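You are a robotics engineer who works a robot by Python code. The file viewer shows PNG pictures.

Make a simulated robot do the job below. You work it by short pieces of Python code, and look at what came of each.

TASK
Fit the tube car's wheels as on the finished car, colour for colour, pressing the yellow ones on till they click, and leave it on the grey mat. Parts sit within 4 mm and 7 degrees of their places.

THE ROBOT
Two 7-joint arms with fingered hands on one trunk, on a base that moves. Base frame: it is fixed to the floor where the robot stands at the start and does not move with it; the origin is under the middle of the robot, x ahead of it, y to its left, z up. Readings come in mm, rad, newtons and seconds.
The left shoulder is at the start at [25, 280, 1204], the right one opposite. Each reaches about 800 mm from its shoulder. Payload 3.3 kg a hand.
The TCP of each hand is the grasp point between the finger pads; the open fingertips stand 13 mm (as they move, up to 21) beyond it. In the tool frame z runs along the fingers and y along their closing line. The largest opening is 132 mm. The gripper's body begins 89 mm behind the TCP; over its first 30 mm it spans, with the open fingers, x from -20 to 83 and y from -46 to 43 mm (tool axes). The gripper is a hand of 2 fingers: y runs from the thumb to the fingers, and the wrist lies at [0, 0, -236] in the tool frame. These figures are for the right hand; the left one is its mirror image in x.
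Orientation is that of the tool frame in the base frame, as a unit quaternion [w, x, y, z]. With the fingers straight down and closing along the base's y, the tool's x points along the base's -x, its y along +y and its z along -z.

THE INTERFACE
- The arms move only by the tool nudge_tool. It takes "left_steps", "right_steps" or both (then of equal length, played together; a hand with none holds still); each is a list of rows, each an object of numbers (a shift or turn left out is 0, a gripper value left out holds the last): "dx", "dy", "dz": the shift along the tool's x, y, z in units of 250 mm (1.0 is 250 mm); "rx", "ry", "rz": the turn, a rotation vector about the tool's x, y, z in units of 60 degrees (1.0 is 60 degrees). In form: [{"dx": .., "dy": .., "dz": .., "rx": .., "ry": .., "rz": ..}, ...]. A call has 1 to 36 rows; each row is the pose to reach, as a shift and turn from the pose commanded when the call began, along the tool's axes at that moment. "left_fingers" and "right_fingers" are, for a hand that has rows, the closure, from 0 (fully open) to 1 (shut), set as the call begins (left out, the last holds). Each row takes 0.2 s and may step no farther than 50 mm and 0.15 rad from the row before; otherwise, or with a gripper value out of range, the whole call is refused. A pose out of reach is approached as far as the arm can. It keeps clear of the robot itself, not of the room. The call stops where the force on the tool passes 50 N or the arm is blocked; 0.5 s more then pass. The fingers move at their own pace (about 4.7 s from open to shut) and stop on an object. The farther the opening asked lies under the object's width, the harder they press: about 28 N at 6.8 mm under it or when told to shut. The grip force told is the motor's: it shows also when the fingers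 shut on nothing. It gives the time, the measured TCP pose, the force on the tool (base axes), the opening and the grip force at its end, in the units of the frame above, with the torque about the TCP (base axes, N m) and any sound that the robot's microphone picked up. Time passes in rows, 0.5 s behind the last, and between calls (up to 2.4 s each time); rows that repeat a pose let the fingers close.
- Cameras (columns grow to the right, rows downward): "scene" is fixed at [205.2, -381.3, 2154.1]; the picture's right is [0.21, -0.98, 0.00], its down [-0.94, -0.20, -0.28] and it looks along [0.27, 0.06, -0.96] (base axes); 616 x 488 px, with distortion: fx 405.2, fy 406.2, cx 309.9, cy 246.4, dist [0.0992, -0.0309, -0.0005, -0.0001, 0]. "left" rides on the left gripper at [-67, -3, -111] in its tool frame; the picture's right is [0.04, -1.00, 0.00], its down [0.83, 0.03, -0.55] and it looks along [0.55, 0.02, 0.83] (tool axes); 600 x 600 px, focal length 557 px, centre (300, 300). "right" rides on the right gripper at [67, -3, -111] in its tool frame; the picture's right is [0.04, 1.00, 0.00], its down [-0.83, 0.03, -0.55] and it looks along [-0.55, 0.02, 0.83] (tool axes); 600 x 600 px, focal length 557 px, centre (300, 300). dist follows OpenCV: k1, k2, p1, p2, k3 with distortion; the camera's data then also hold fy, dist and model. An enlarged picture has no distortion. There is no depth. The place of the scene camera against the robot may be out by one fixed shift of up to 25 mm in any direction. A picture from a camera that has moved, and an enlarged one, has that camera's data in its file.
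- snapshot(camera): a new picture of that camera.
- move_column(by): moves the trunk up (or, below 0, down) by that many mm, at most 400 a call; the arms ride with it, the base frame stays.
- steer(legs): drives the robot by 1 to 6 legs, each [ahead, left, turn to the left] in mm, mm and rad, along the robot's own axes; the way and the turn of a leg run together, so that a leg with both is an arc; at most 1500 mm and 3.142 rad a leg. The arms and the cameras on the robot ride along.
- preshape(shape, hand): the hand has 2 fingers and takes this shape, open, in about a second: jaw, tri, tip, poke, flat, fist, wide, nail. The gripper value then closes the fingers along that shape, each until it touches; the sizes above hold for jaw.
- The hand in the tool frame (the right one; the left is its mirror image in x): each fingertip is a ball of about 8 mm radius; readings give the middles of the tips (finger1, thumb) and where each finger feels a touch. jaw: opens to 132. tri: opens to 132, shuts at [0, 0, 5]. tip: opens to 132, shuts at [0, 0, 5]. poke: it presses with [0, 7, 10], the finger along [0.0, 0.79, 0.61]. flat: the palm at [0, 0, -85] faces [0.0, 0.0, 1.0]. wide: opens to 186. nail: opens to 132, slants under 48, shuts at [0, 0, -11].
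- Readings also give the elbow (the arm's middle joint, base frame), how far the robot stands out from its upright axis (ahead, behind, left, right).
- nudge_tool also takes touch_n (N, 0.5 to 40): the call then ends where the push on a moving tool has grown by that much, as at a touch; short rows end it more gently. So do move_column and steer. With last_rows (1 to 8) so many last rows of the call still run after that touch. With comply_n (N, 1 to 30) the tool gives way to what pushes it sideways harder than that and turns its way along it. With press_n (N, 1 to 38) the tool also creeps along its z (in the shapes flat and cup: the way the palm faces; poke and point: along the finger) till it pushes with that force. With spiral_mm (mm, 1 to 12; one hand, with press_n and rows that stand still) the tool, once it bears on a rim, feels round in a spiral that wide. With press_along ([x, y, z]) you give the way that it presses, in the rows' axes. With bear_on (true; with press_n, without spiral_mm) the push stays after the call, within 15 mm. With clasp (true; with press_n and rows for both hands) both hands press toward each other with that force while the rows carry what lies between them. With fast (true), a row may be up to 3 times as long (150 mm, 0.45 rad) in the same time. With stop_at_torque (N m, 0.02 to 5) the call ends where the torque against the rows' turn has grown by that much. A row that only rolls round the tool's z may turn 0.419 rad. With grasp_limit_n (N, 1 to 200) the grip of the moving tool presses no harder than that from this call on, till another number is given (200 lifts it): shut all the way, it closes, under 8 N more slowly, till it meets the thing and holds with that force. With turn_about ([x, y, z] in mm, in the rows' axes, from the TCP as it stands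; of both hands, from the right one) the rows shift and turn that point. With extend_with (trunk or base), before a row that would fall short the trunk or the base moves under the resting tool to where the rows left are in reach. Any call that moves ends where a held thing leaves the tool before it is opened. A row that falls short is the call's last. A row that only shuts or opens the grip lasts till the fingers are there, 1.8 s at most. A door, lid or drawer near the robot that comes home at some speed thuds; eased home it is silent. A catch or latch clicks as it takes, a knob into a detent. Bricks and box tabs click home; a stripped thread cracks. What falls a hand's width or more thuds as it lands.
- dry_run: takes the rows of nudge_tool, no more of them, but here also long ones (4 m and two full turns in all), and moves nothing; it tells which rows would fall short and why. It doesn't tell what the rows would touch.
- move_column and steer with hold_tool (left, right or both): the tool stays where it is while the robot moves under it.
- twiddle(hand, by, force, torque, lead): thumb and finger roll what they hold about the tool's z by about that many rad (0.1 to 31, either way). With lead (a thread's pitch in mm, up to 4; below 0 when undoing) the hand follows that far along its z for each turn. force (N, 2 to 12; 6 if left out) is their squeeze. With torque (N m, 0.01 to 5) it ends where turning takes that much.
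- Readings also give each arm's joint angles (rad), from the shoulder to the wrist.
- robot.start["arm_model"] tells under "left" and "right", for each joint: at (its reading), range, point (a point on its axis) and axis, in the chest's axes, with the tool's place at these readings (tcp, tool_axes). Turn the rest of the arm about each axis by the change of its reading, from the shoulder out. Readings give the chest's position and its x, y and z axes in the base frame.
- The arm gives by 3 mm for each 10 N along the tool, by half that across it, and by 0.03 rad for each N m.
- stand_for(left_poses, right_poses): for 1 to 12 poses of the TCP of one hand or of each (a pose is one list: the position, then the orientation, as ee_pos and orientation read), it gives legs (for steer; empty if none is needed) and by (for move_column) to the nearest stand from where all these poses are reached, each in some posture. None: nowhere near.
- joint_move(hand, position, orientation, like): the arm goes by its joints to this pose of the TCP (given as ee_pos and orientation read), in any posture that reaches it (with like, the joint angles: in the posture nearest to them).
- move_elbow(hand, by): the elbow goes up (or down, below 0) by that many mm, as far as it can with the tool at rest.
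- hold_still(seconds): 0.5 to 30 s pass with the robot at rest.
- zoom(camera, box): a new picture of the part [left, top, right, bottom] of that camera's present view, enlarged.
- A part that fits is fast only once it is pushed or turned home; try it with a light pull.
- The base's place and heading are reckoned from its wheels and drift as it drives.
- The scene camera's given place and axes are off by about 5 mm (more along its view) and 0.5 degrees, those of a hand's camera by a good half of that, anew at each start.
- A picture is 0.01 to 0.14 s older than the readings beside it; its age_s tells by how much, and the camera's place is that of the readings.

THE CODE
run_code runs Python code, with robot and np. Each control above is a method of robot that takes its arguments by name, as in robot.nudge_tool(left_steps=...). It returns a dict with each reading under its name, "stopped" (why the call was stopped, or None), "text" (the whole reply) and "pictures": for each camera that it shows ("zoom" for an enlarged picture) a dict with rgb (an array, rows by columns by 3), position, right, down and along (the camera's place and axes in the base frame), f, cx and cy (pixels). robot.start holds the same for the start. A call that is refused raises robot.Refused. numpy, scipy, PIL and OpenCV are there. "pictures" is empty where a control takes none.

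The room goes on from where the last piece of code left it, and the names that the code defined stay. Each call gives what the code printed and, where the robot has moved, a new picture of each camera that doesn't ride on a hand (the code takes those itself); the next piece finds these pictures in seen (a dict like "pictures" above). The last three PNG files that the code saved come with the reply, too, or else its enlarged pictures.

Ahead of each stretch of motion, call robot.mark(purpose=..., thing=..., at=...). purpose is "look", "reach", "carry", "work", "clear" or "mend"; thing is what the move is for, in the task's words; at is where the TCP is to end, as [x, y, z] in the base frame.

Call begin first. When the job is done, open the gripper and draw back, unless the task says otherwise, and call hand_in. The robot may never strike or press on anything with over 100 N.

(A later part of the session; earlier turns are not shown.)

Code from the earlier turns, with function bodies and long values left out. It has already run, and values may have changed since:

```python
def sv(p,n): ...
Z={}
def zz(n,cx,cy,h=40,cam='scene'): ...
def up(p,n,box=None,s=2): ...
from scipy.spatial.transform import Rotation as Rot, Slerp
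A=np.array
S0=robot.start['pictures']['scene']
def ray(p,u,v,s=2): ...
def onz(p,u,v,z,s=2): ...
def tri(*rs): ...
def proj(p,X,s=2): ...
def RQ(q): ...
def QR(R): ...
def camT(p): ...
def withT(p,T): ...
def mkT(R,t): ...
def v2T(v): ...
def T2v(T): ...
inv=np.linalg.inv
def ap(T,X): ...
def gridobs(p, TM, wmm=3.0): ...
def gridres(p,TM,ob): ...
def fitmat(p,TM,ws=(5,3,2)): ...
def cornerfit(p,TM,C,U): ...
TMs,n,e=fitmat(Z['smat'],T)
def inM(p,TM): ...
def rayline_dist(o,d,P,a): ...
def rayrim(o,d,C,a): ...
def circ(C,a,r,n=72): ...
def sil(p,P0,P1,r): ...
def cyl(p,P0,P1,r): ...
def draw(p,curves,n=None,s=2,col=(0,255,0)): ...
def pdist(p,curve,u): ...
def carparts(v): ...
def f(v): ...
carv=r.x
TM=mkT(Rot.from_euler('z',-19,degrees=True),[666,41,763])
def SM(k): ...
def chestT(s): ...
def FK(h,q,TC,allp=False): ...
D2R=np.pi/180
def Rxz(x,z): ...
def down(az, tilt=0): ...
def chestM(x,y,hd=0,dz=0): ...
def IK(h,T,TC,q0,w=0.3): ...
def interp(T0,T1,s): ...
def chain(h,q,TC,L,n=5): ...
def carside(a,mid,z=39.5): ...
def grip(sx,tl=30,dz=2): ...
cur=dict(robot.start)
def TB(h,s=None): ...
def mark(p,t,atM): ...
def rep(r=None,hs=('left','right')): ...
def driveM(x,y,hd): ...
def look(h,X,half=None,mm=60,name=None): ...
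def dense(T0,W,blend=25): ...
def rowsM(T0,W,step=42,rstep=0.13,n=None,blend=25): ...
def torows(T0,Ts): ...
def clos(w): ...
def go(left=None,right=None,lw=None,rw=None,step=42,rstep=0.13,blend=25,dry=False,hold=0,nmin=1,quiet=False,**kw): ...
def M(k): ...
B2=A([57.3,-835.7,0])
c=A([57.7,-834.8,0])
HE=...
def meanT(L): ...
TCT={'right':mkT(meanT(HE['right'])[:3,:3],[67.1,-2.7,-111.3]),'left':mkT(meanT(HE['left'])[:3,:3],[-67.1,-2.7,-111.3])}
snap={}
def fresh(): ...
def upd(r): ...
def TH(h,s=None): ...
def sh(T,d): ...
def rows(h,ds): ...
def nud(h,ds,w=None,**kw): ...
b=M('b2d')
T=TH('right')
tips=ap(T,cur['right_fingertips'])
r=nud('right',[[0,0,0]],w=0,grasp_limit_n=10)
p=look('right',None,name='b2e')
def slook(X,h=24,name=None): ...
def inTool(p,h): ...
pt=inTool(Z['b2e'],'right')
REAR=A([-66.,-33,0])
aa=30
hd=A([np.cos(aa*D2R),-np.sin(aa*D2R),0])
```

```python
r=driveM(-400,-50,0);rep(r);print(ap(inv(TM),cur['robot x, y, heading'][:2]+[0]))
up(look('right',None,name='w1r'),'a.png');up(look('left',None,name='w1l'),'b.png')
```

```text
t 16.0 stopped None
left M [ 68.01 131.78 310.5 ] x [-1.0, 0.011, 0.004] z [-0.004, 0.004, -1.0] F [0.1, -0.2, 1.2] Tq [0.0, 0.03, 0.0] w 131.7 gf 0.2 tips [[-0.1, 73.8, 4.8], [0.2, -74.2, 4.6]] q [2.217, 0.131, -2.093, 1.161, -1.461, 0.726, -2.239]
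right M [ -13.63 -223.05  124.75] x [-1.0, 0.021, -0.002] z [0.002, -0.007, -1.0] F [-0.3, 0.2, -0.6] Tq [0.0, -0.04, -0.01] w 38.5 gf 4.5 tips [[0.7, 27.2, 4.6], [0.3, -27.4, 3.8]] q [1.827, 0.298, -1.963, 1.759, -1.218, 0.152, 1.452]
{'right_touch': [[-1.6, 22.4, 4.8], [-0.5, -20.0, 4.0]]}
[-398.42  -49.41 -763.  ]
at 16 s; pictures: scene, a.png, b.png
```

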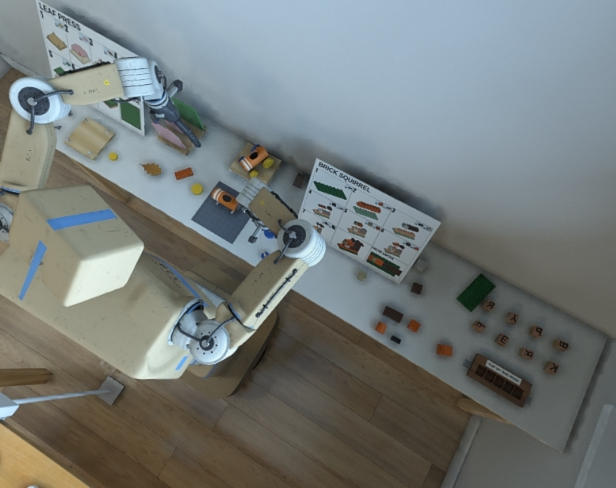

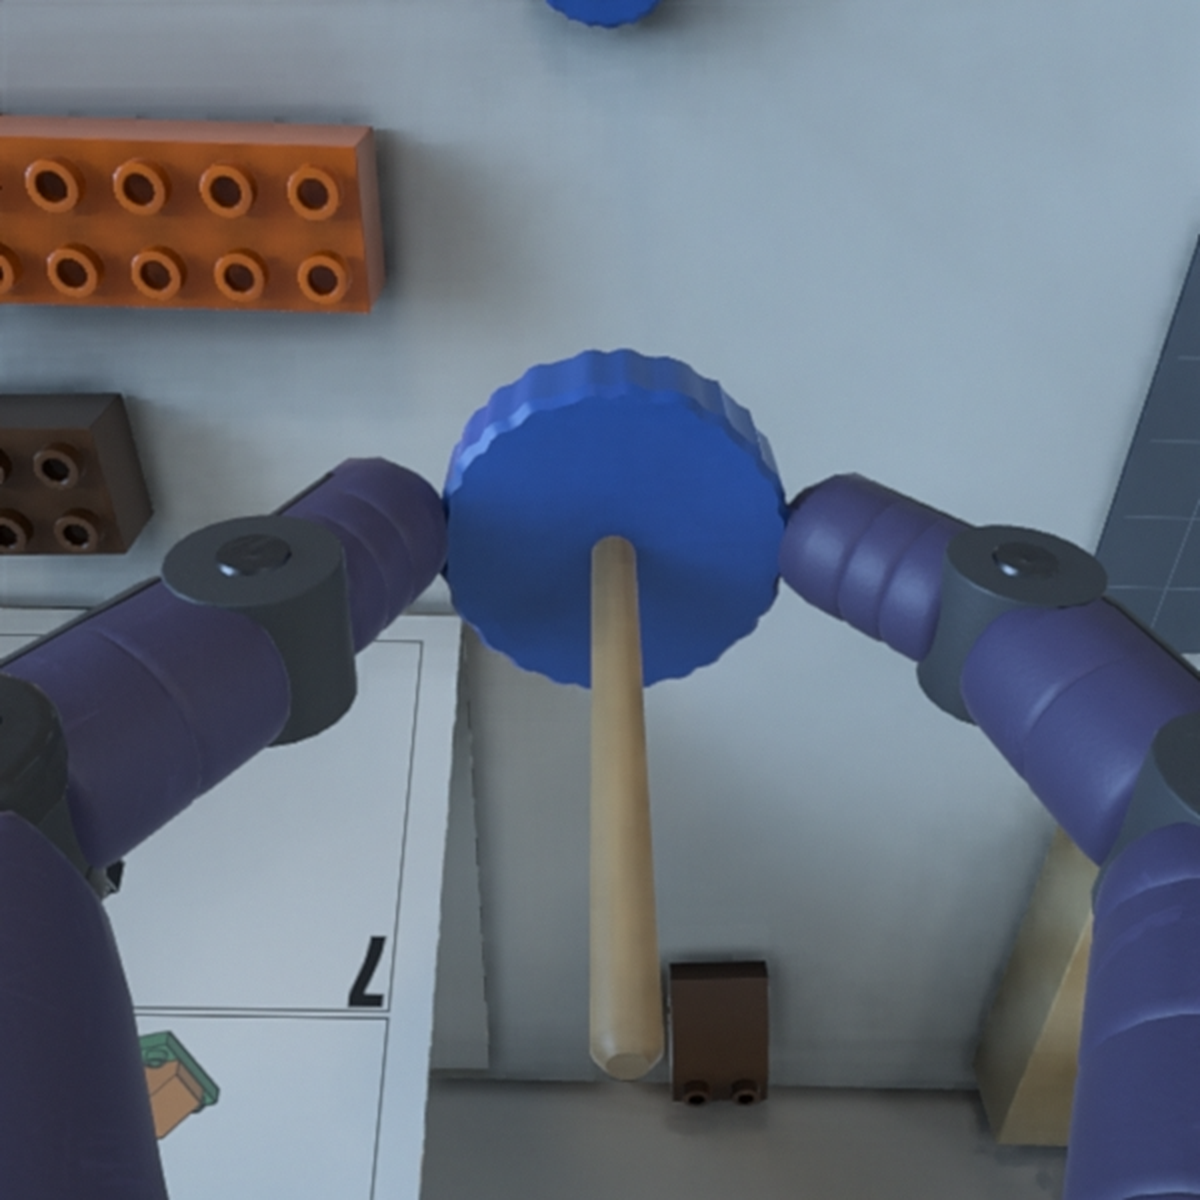

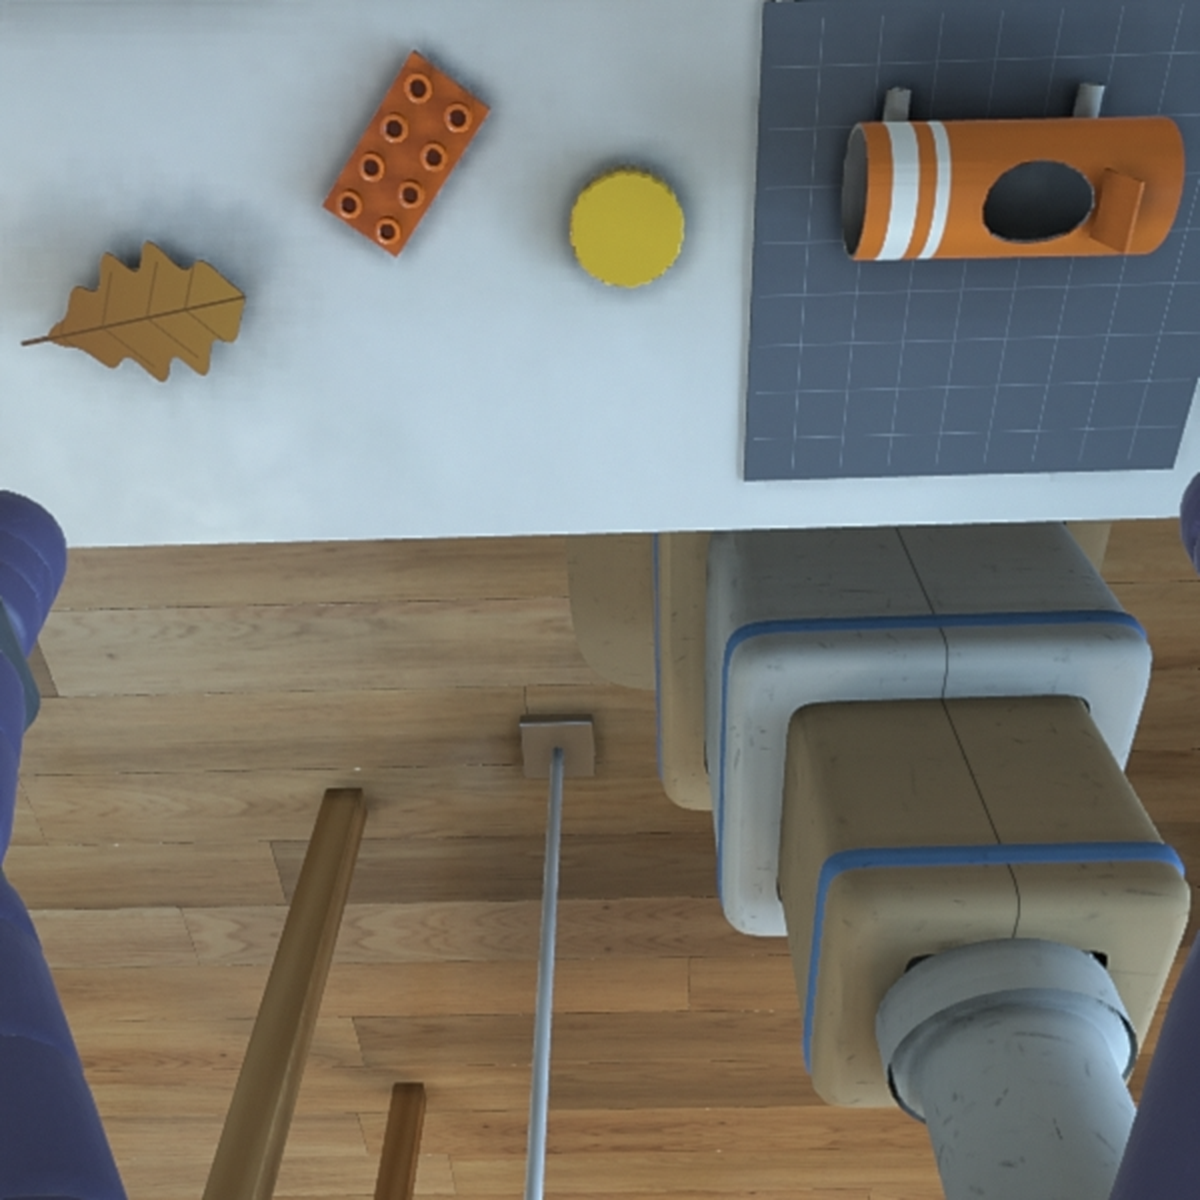

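```python
p=Z['w1l']
T=cornerfit(p,TM,[[-90,90,0],[-90,-90,0],[90,90,0]],A([[744,480],[1173,468],[763,1]]))
TMl,n,e=fitmat(p,T);print(T2v(TMl)*[1,1,1,57.3,57.3,57.3],n,e)
TM=mkT(Rot.from_euler('z',T2v(TMl)[5]),[TMl[0,3],TMl[1,3],763])
p=look('left',[0,10,0],half=130,name='w1lz')
TMl,n,e=fitmat(p,TMl);print(T2v(TMl)*[1,1,1,57.3,57.3,57.3],n,e)
pl=inM(p,TMl);draw(pl,sum([cyl(pl,*c) for c in carparts(carv)],[]),'a.png')
def gridc(): return [A([[c,-82,0],[c,82,0]]) for c in range(-70,71,20)]+[A([[-82,c,0],[82,c,0]]) for c in range(-70,71,20)]+[A([[-90,-90,0],[90,-90,0],[90,90,0],[-90,90,0],[-90,-90,0]])]
draw(M('w1r'),gridc()+[circ([-66.25,-215.7,8.5],[0,0,1],15)],'b.png')
print(onz(inM(Z['w1l'],TMl),627,228,8.5));rep()
```

```text
[662.16  29.75 763.84  -0.06   0.05 -20.12] 208 0.1278172112447856
[662.17  29.75 763.91  -0.09   0.15 -20.14] 249 0.057556703663893344
[ 19.8  137.58   8.5 ]
t 16.0 stopped None
left M [ 65.15 144.97 310.5 ] x [-1.0, -0.008, 0.004] z [-0.004, 0.004, -1.0] F [0.1, -0.2, 1.2] Tq [0.0, 0.03, 0.0] w 131.7 gf 0.2 tips [[-0.1, 73.8, 4.8], [0.2, -74.2, 4.6]] q [2.217, 0.131, -2.093, 1.161, -1.461, 0.726, -2.239]
right M [  -9.53 -211.39  124.75] x [-1.0, 0.002, -0.002] z [0.002, -0.007, -1.0] F [-0.3, 0.2, -0.6] Tq [0.0, -0.04, -0.01] w 38.5 gf 4.5 tips [[0.7, 27.2, 4.6], [0.3, -27.4, 3.8]] q [1.827, 0.298, -1.963, 1.759, -1.218, 0.152, 1.452]
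{"right joints allow a turn about the tool's z of": [1.571, -4.538], 'stopped in row 7 (right hand)': "the force on the tool changed by as much as was asked; the commanded pose now lies on the row's line, as far along as the tool got", 'left_mean force': [0.04, 0.01, 0.05], 'right_mean force': [0.04, 0.33, 0.89], 'right_touch': [[-1.6, 22.4, 4.8], [-0.5, -20.0, 4.0]]}
at 16 s; pictures: a.png, b.png
```

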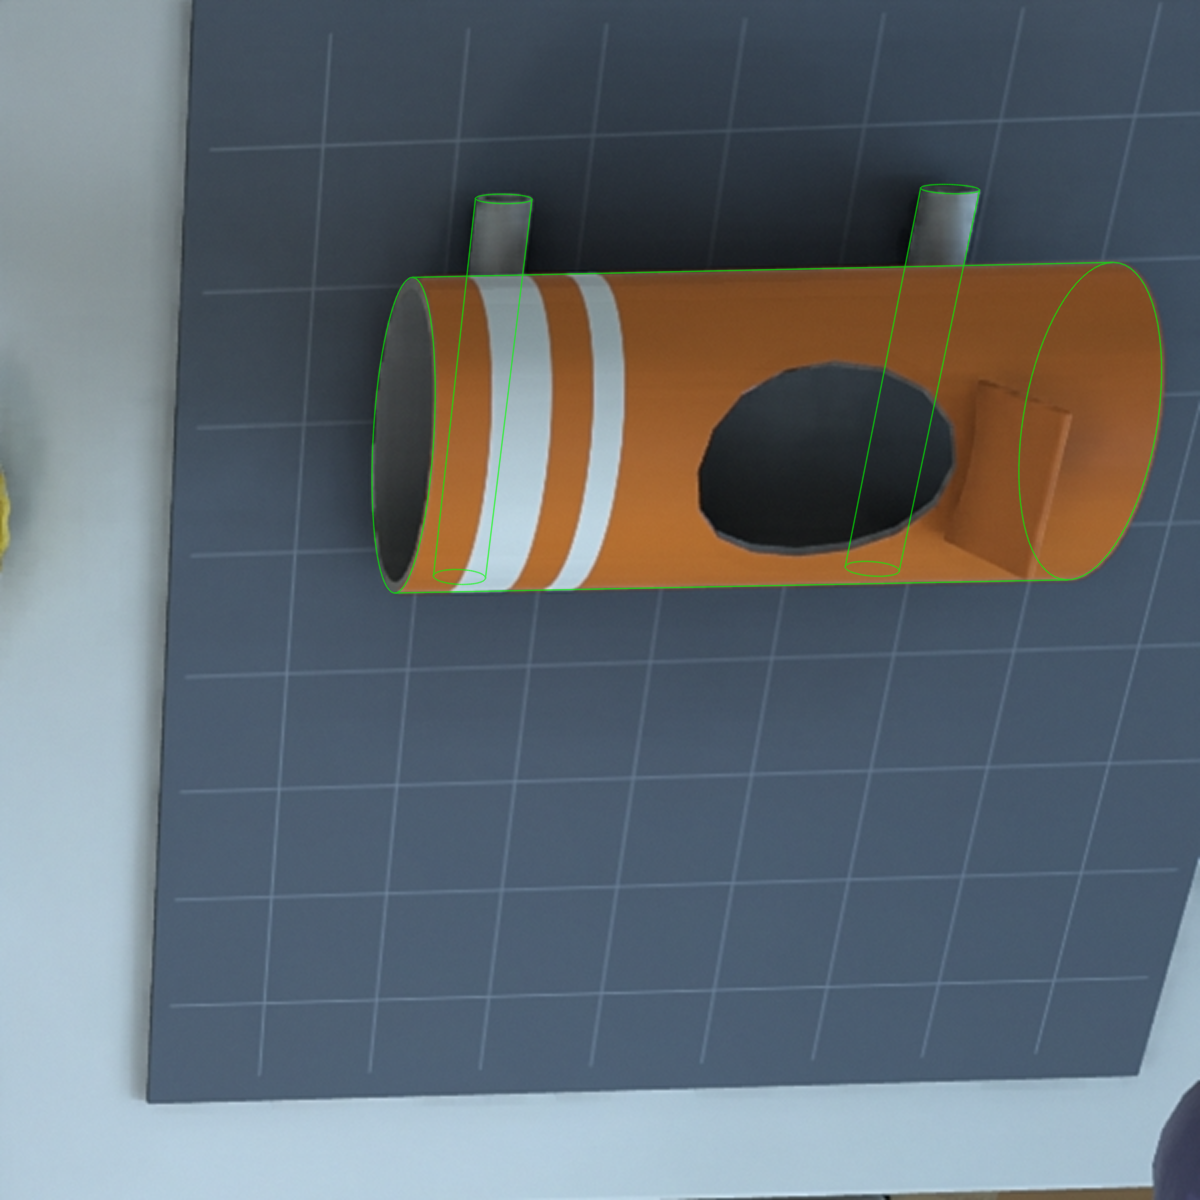

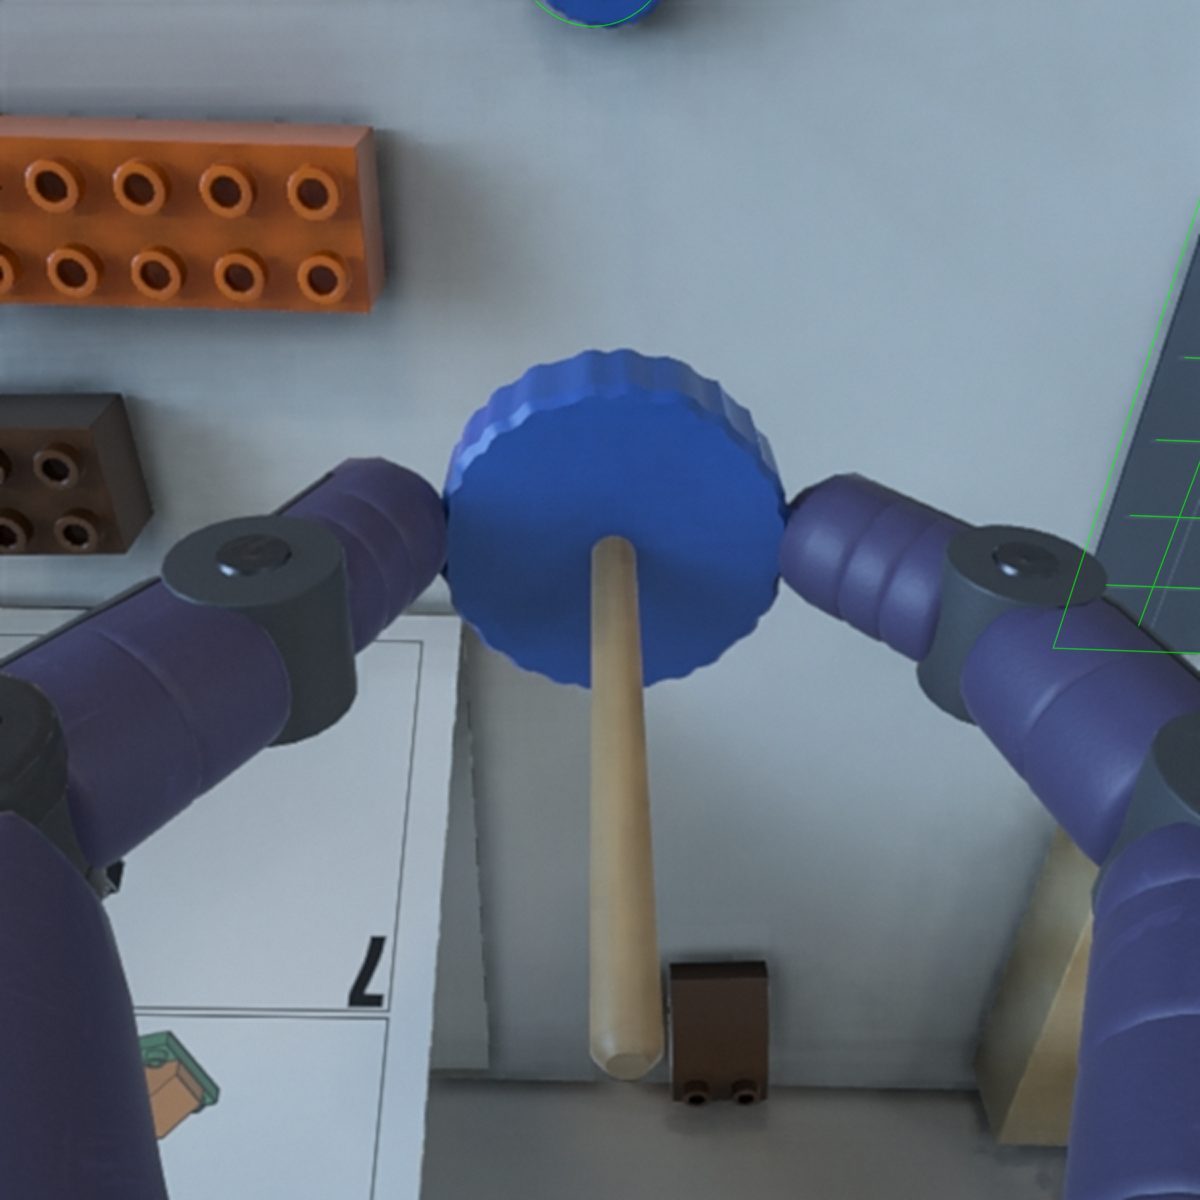

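```python
def rep(r=None,hs=('left','right')):
    r=r or cur
    print('t',r['time'],'stopped',r.get('stopped'))
    for h in hs:
        T=TH(h,r);print(h,'M',T[:3,3],'x',T[:3,0].round(3).tolist(),'z',T[:3,2].round(3).tolist(),'F',r[h+'_contact_force'],'Tq',r[h+'_wrist_torque'],'w',r[h+'_grip_width'],'gf',r[h+'_grip_force'],'q',r[h+'_joint angles'])
    if r is not cur:
        for l in r['text'].split('\n'):
            if l.split(':')[0] not in robot.start and 'joints allow' not in l and not l.startswith('stopped'): print('   ',l)
LOG={'left':[],'right':[]}
def reg(h,ws=(5,3,2),log=True):
    p=dict(snap[h]);p['TB']=TB(h);T,n,e=fitmat(p,TM,ws)
    TT=inv(T)@camT(p)@inv(TCT[h])
    print(h,'reg',n,round(e,2),'TCP',TT[:3,3],'minus reading',TT[:3,3]-TH(h)[:3,3],'rot',Rot.from_matrix(TT[:3,:3]@TH(h)[:3,:3].T).as_rotvec()/D2R)
    if log:LOG[h].append((p,T))
    return T
mark('carry','big blue wheel',REAR+[0,0,14])
W=[mkT(down(180),REAR+[10,-50,100]),mkT(down(180),REAR+[0,0,55]),mkT(down(180),REAR+[0,0,21])]
go(right=W,step=36,blend=40)
Tr=reg('right');draw(inM(snap['right'],Tr),gridc(),'a.png')
up(look('left',REAR+[0,0,40],mm=80),'b.png')
```

```text
rows 9
t 18.3 stopped None
right M [-67.53 -31.48  21.47] x [-1.0, 0.001, -0.004] z [0.004, 0.0, -1.0] F [0.1, -0.5, 0.7] Tq [0.0, -0.03, 0.0] w 38.1 gf 4.0 q [1.503, -0.297, -1.99, 1.265, -1.169, 0.024, 1.597]
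    right_touch: [[-1.3, 22.3, 5.2], [-1.1, -20.0, 4.3]]
right reg 126 0.09 TCP [-66.42 -34.85  19.6 ] minus reading [ 1.11 -3.37 -1.87] rot [ 0.31  0.15 -0.31]
at 18 s; pictures: scene, a.png, b.png
```

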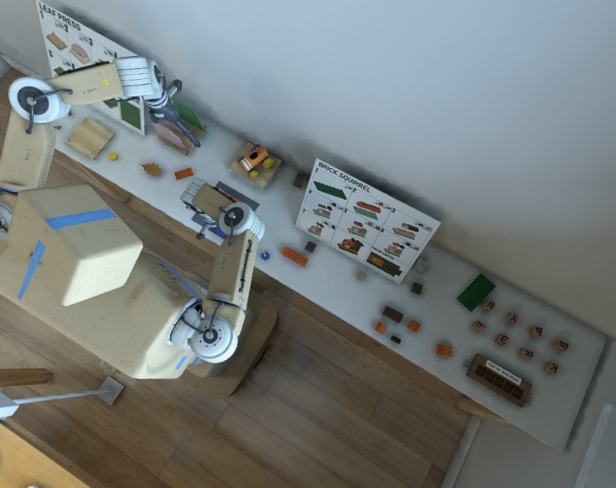

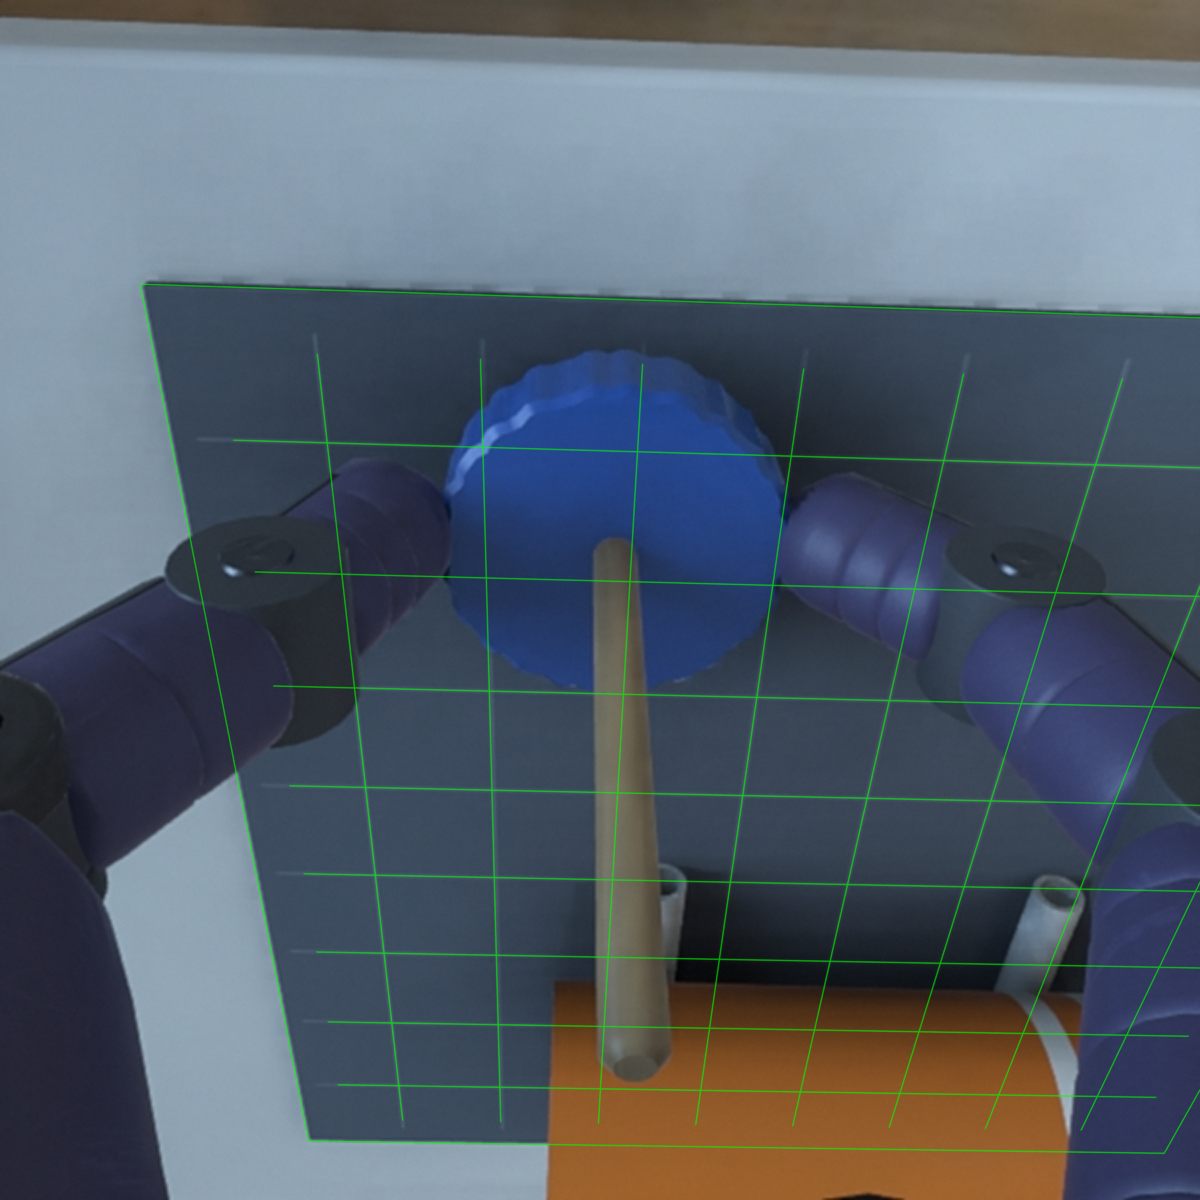

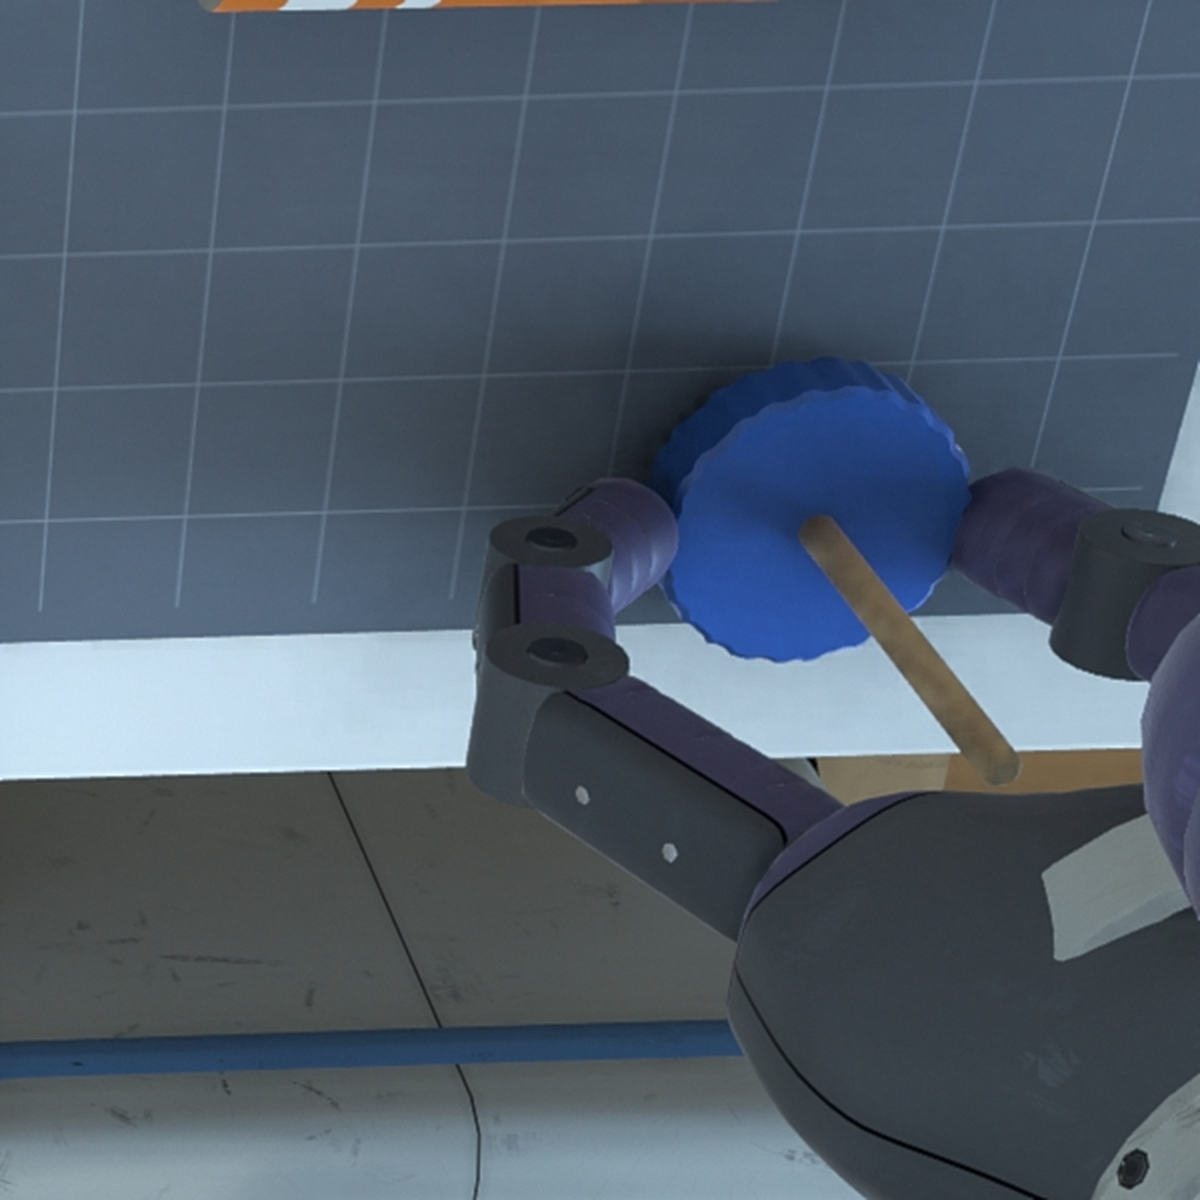

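```python
TMh={'left':TM.copy(),'right':Tr.copy()}
def TH(h,s=None): return inv(TMh[h])@camT(snap[h])@inv(TCT[h])
def reg(h,ws=(5,3,2),log=True,use=True):
    p=dict(snap[h]);p['TB']=TB(h);T,n,e=fitmat(p,TMh[h],ws)
    TT=inv(T)@camT(p)@inv(TCT[h]);T0=inv(TM)@camT(p)@inv(TCT[h])
    print(h,'reg',n,round(e,2),'TCP',TT[:3,3],'minus reading',TT[:3,3]-T0[:3,3],'rot',Rot.from_matrix(TT[:3,:3]@T0[:3,:3].T).as_rotvec()/D2R)
    if log:LOG[h].append((p,T))
    if use and n>40 and e<0.3: TMh[h]=TM@mkT(np.eye(3),T0[:3,3]-TT[:3,3])
    return T
reg('right',log=False)
r=nud('right',[[0,0,-z] for z in (2.5,4.5,5.5,6.5,7.3,8,8.7,9.4,10)],touch_n=2)
reg('right')
assert TH('right')[2,3]<15
mark('clear','big blue wheel',REAR+[0,0,105])
r=nud('right',[[0,0,0]],w=50)
Tr=reg('right');up(snap['right'],'a.png')
```

```text
right reg 126 0.09 TCP [-66.42 -34.85  19.6 ] minus reading [ 1.11 -3.37 -1.87] rot [ 0.31  0.15 -0.31]
t 20.3 stopped stopped in row 8 (right hand): the force on the tool changed by as much as was asked; the commanded pose now lies on the row's line, as far along as the tool got
right M [-65.39 -33.94  11.91] x [-1.0, 0.002, -0.005] z [0.005, 0.004, -1.0] F [0.3, 1.2, 2.3] Tq [0.05, 0.01, -0.01] w 38.6 gf 5.7 q [1.457, -0.293, -1.957, 1.227, -1.197, -0.017, 1.552]
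    right_touch: [[-1.0, 22.7, 7.8], [-1.0, -20.7, 4.3]]
right reg 126 0.09 TCP [-65.97 -34.08  11.33] minus reading [ 0.52 -3.52 -2.45] rot [ 0.23  0.17 -0.29]
t 22.2 stopped None
right M [-66.81 -34.19  11.28] x [-1.0, 0.002, -0.005] z [0.005, 0.003, -1.0] F [0.5, -0.7, 0.8] Tq [0.05, -0.01, 0.01] w 50.7 gf 0.1 q [1.457, -0.29, -1.957, 1.232, -1.199, -0.019, 1.555]
    left_mean force: [0.02, -0.01, 0.01]
    right_mean force: [-0.22, 0.07, 0.58]
    right_touch: [[2.2, 32.8, 14.0], -]
right reg 131 0.09 TCP [-66.15 -34.92  11.06] minus reading [ 1.18 -4.24 -2.67] rot [ 0.23  0.08 -0.28]
at 22 s; pictures: scene, a.png
```

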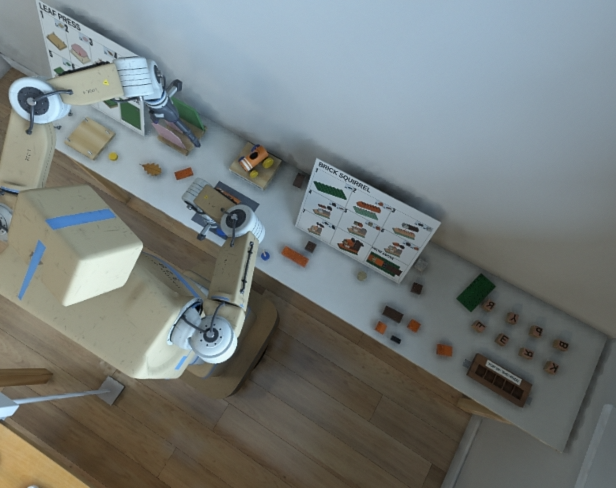

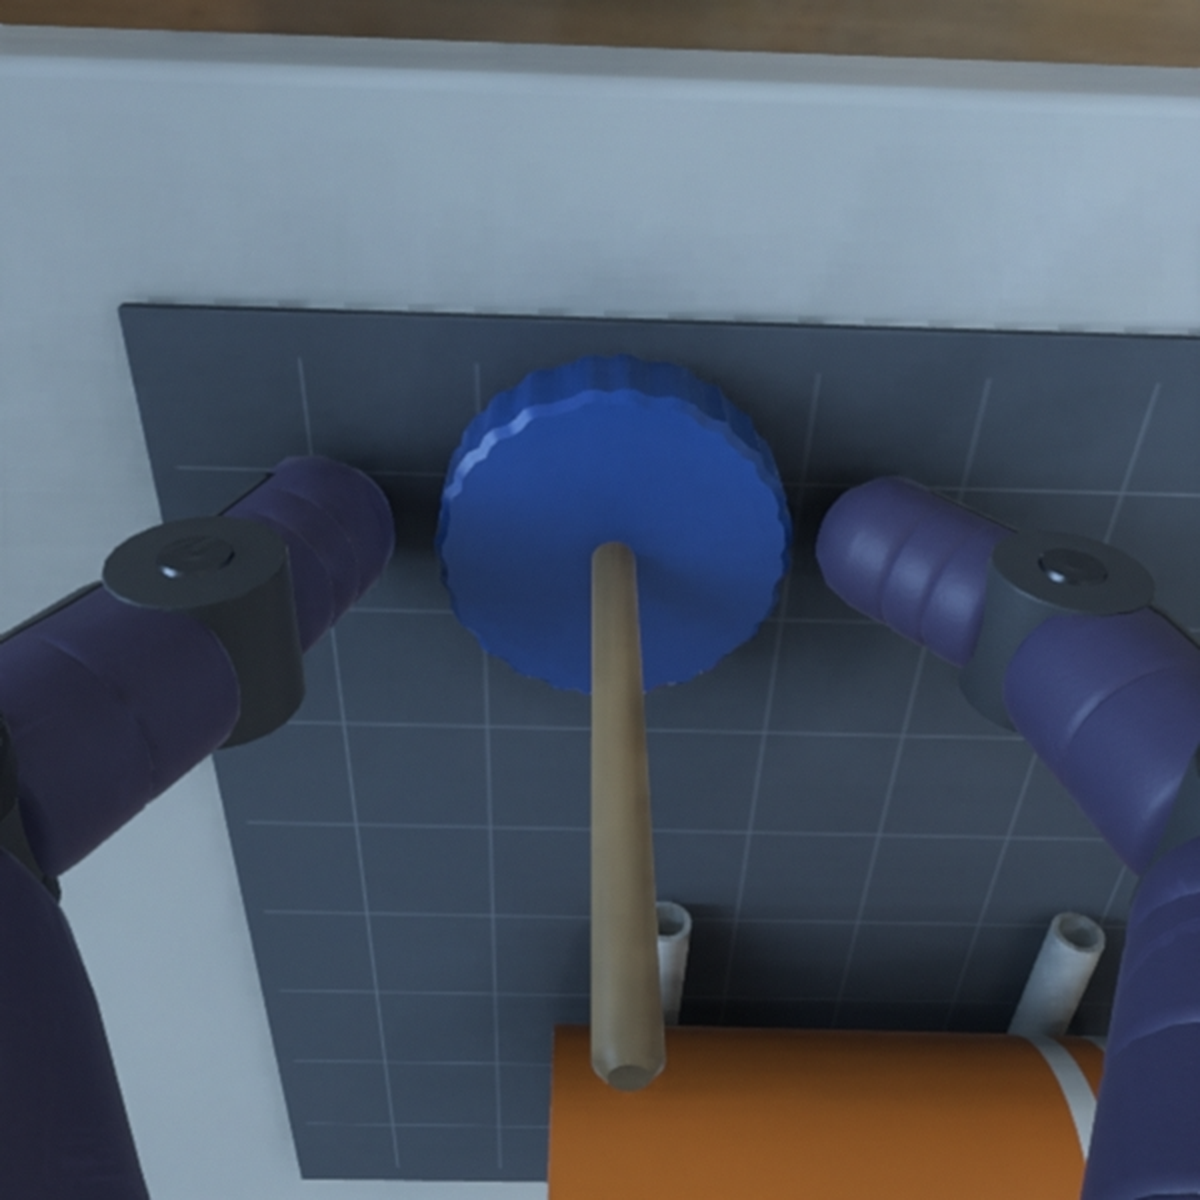

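```python
pA=inM(snap['right'],Tr)
print(onz(pA,614,560,11),onz(pA,628,1077,77.4))
B1=A([-66.25,-215.7,0]);c=TH('right')[:3,3]*[1,1,0]
mark('reach','small blue wheel',B1+[0,0,11])
g=B1+[0,-1,0]
W=[mkT(down(180),c+[0,0,118]),mkT(down(180),g+[0,0,118]),mkT(down(180),g+[0,0,19])]
go(right=W,step=36,blend=25,rw=44)
p=snap['right'];b=inM(p,TMh['right'])
draw(b,cyl(b,B1+[0,0,-2],B1+[0,0,9],15)+cyl(b,B1+[0,0,9],B1+[0,0,73],2.5),'a.png')
p=look('left',REAR+[20,0,20],mm=75,name='rearL');Tl,n,e=fitmat(p,TM);print(n,e);pB=inM(p,Tl);up(p,'b.png')
```

```text
[-65.19 -33.24  11.  ] [-65.11 -33.41  77.4 ]
rows 12
t 25.0 stopped None
right M [ -66.86 -219.8    18.69] x [-1.0, 0.0, 0.005] z [-0.005, -0.002, -1.0] F [-0.4, -0.1, 0.3] Tq [-0.04, 0.03, 0.0] w 44.8 gf 0.1 q [1.592, 0.302, -2.072, 1.855, -1.089, -0.136, 1.529]
148 0.039743505139736915
at 25 s; pictures: scene, a.png, b.png
```

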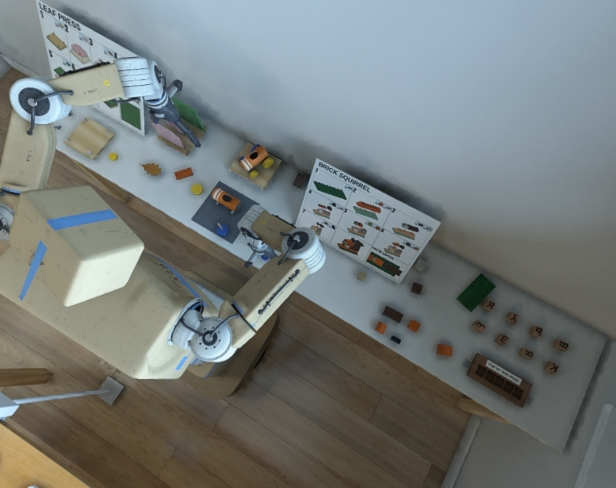

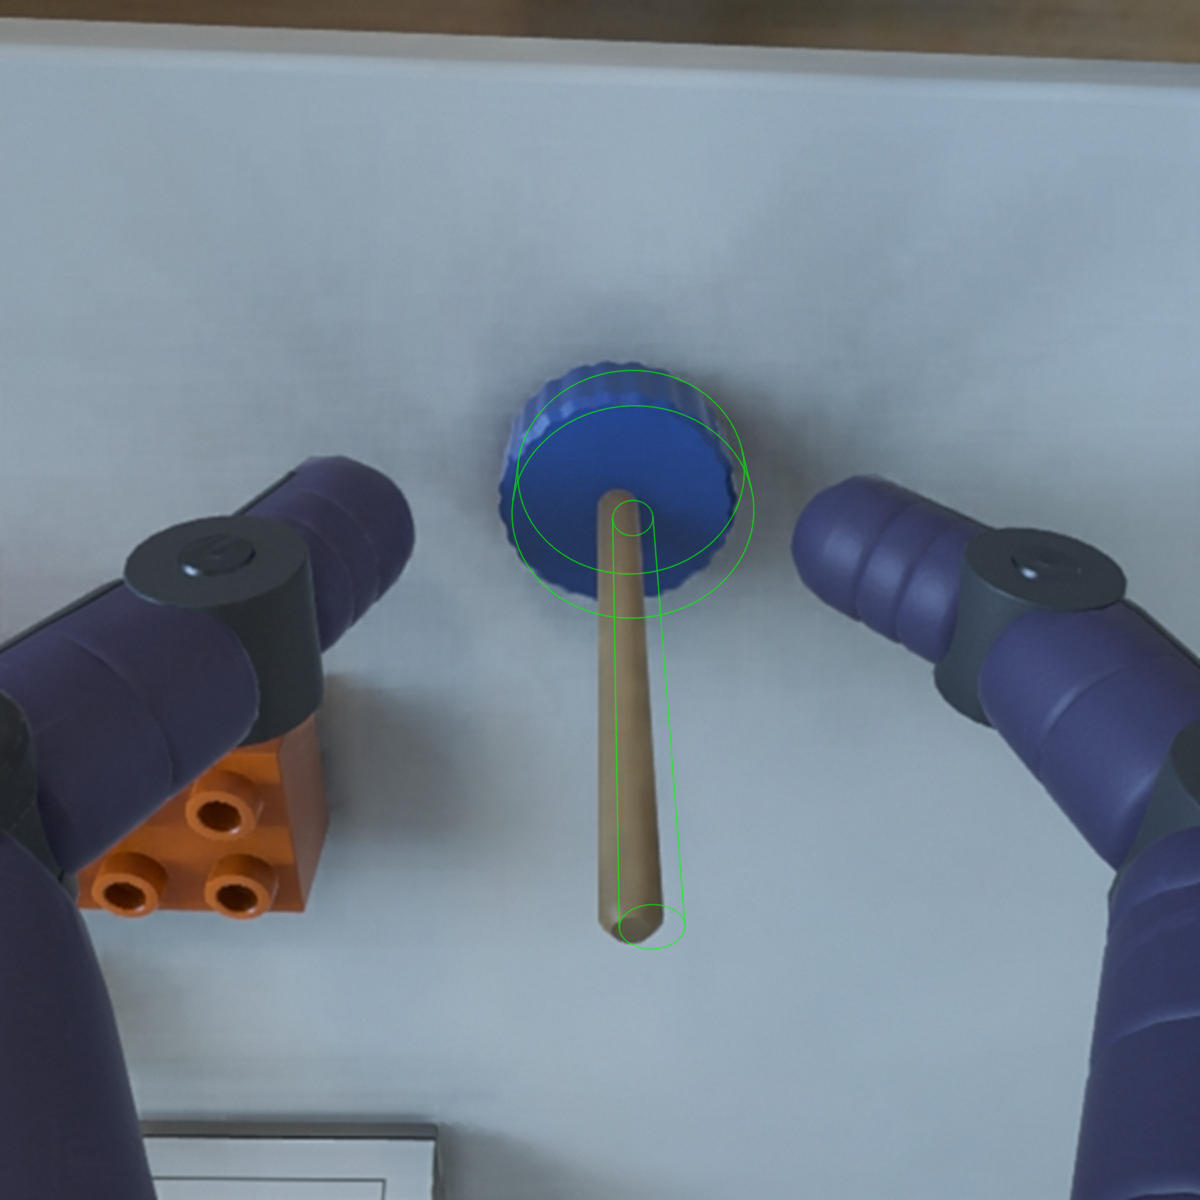

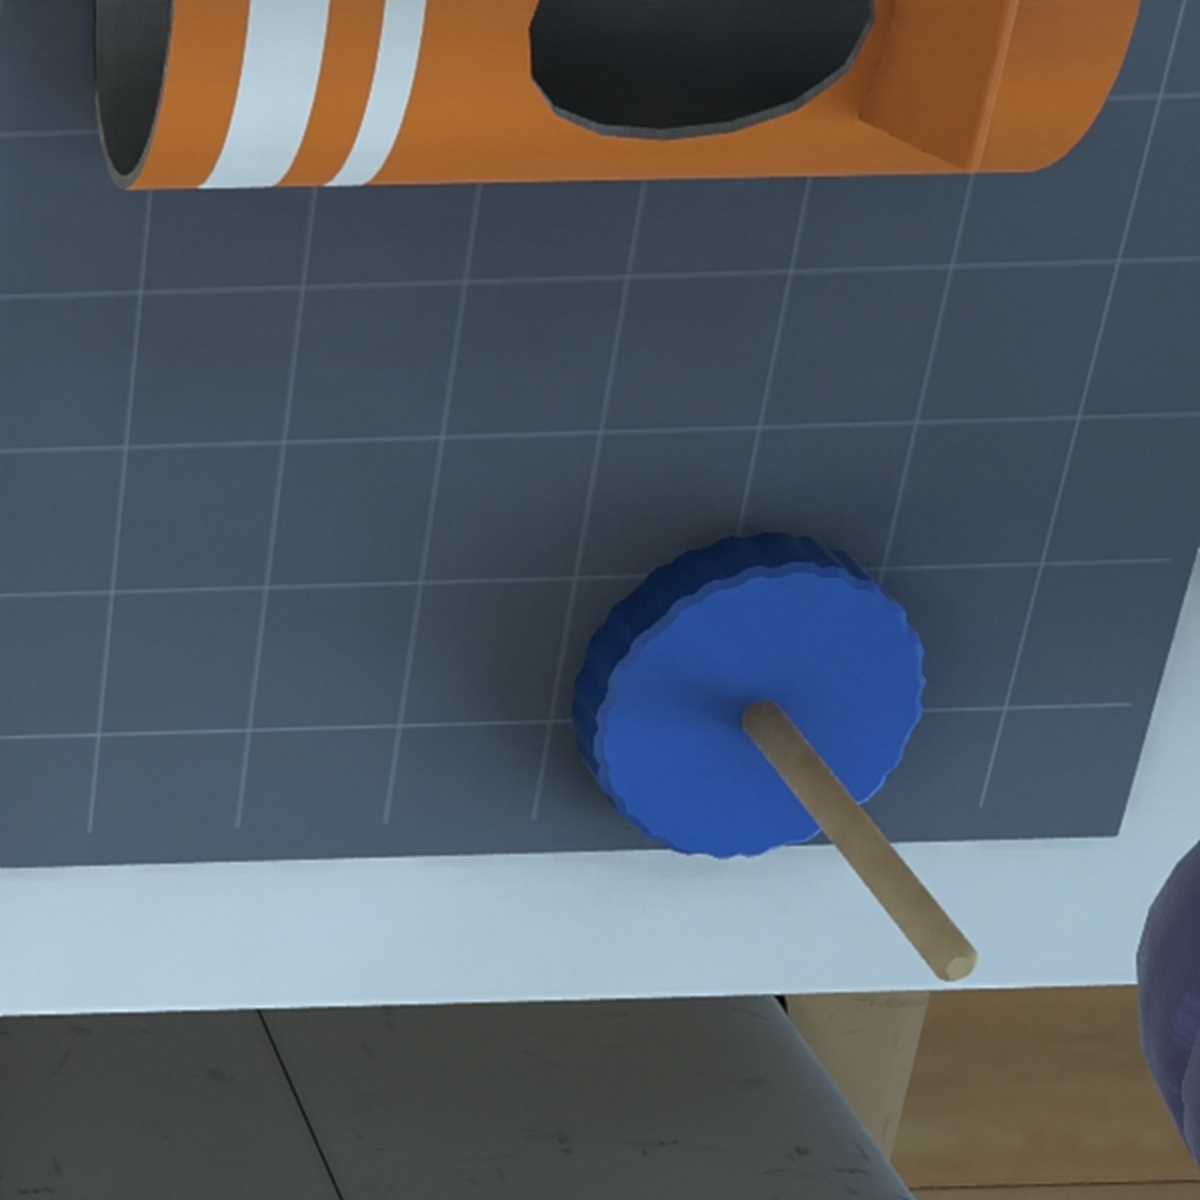

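```python
print('tip',tri(ray(pA,628,1077),ray(pB,960,967)),'base',tri(ray(pA,614,560),ray(pB,762,718)))
# small wheel: find z offset where the axle is vertical
for dz in(-3,-2,-1,0,1): print(dz,onz(b,618,506,9+dz),onz(b,633,930,75.4+dz))
print(TH('right')[:3,3])
```

```text
tip (array([-65.1 , -33.38,  77.38]), [0.0, 0.0]) base (array([-65.17, -33.27,  10.99]), [0.0, 0.0])
-3 [ -66.28 -217.51    6.  ] [ -65.16 -217.09   72.4 ]
-2 [ -66.82 -217.55    7.  ] [ -66.34 -217.18   73.4 ]
-1 [ -67.36 -217.59    8.  ] [ -67.52 -217.27   74.4 ]
0 [ -67.9  -217.63    9.  ] [ -68.7  -217.36   75.4 ]
1 [ -68.44 -217.67   10.  ] [ -69.87 -217.45   76.4 ]
[ -66.86 -219.8    18.69]
at 25 s; pictures: none, as the robot has not moved
```

```python
REAR=A([-65.12,-33.33,0]);FRONT=REAR+66*hd;print(FRONT)
r=nud('right',[[-0.5,0.5,-z] for z in (4,7,9,10,10.8,11.6,12.4,13.2,14)],touch_n=2)
r=nud('right',[[0,0,0]],w=0,grasp_limit_n=10)
up(snap['right'],'a.png')
```

```text
[ -7.96 -66.33   0.  ]
t 27.0 stopped stopped in row 7 (right hand): the force on the tool changed by as much as was asked; the commanded pose now lies on the row's line, as far along as the tool got
right M [ -65.83 -218.1     9.04] x [-1.0, 0.001, 0.003] z [-0.003, -0.001, -1.0] F [-0.7, 0.7, 1.6] Tq [0.01, -0.02, 0.01] w 44.9 gf 0.1 q [1.562, 0.297, -2.08, 1.831, -1.073, -0.157, 1.513]
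    right_touch: [[-2.1, 29.8, 13.8], -]
t 29.0 stopped None
right M [ -65.55 -217.28    8.28] x [-1.0, -0.0, 0.005] z [-0.005, -0.002, -1.0] F [-0.8, -0.1, 0.6] Tq [0.01, 0.01, 0.0] w 26.0 gf 9.8 q [1.562, 0.291, -2.08, 1.827, -1.075, -0.155, 1.513]
    left_mean force: [0.09, -0.01, -0.02]
    right_mean force: [0.08, 0.17, 0.85]
    right_touch: [[0.0, 15.7, 5.9], [0.5, -13.4, 4.1]]
at 29 s; pictures: scene, a.png
```

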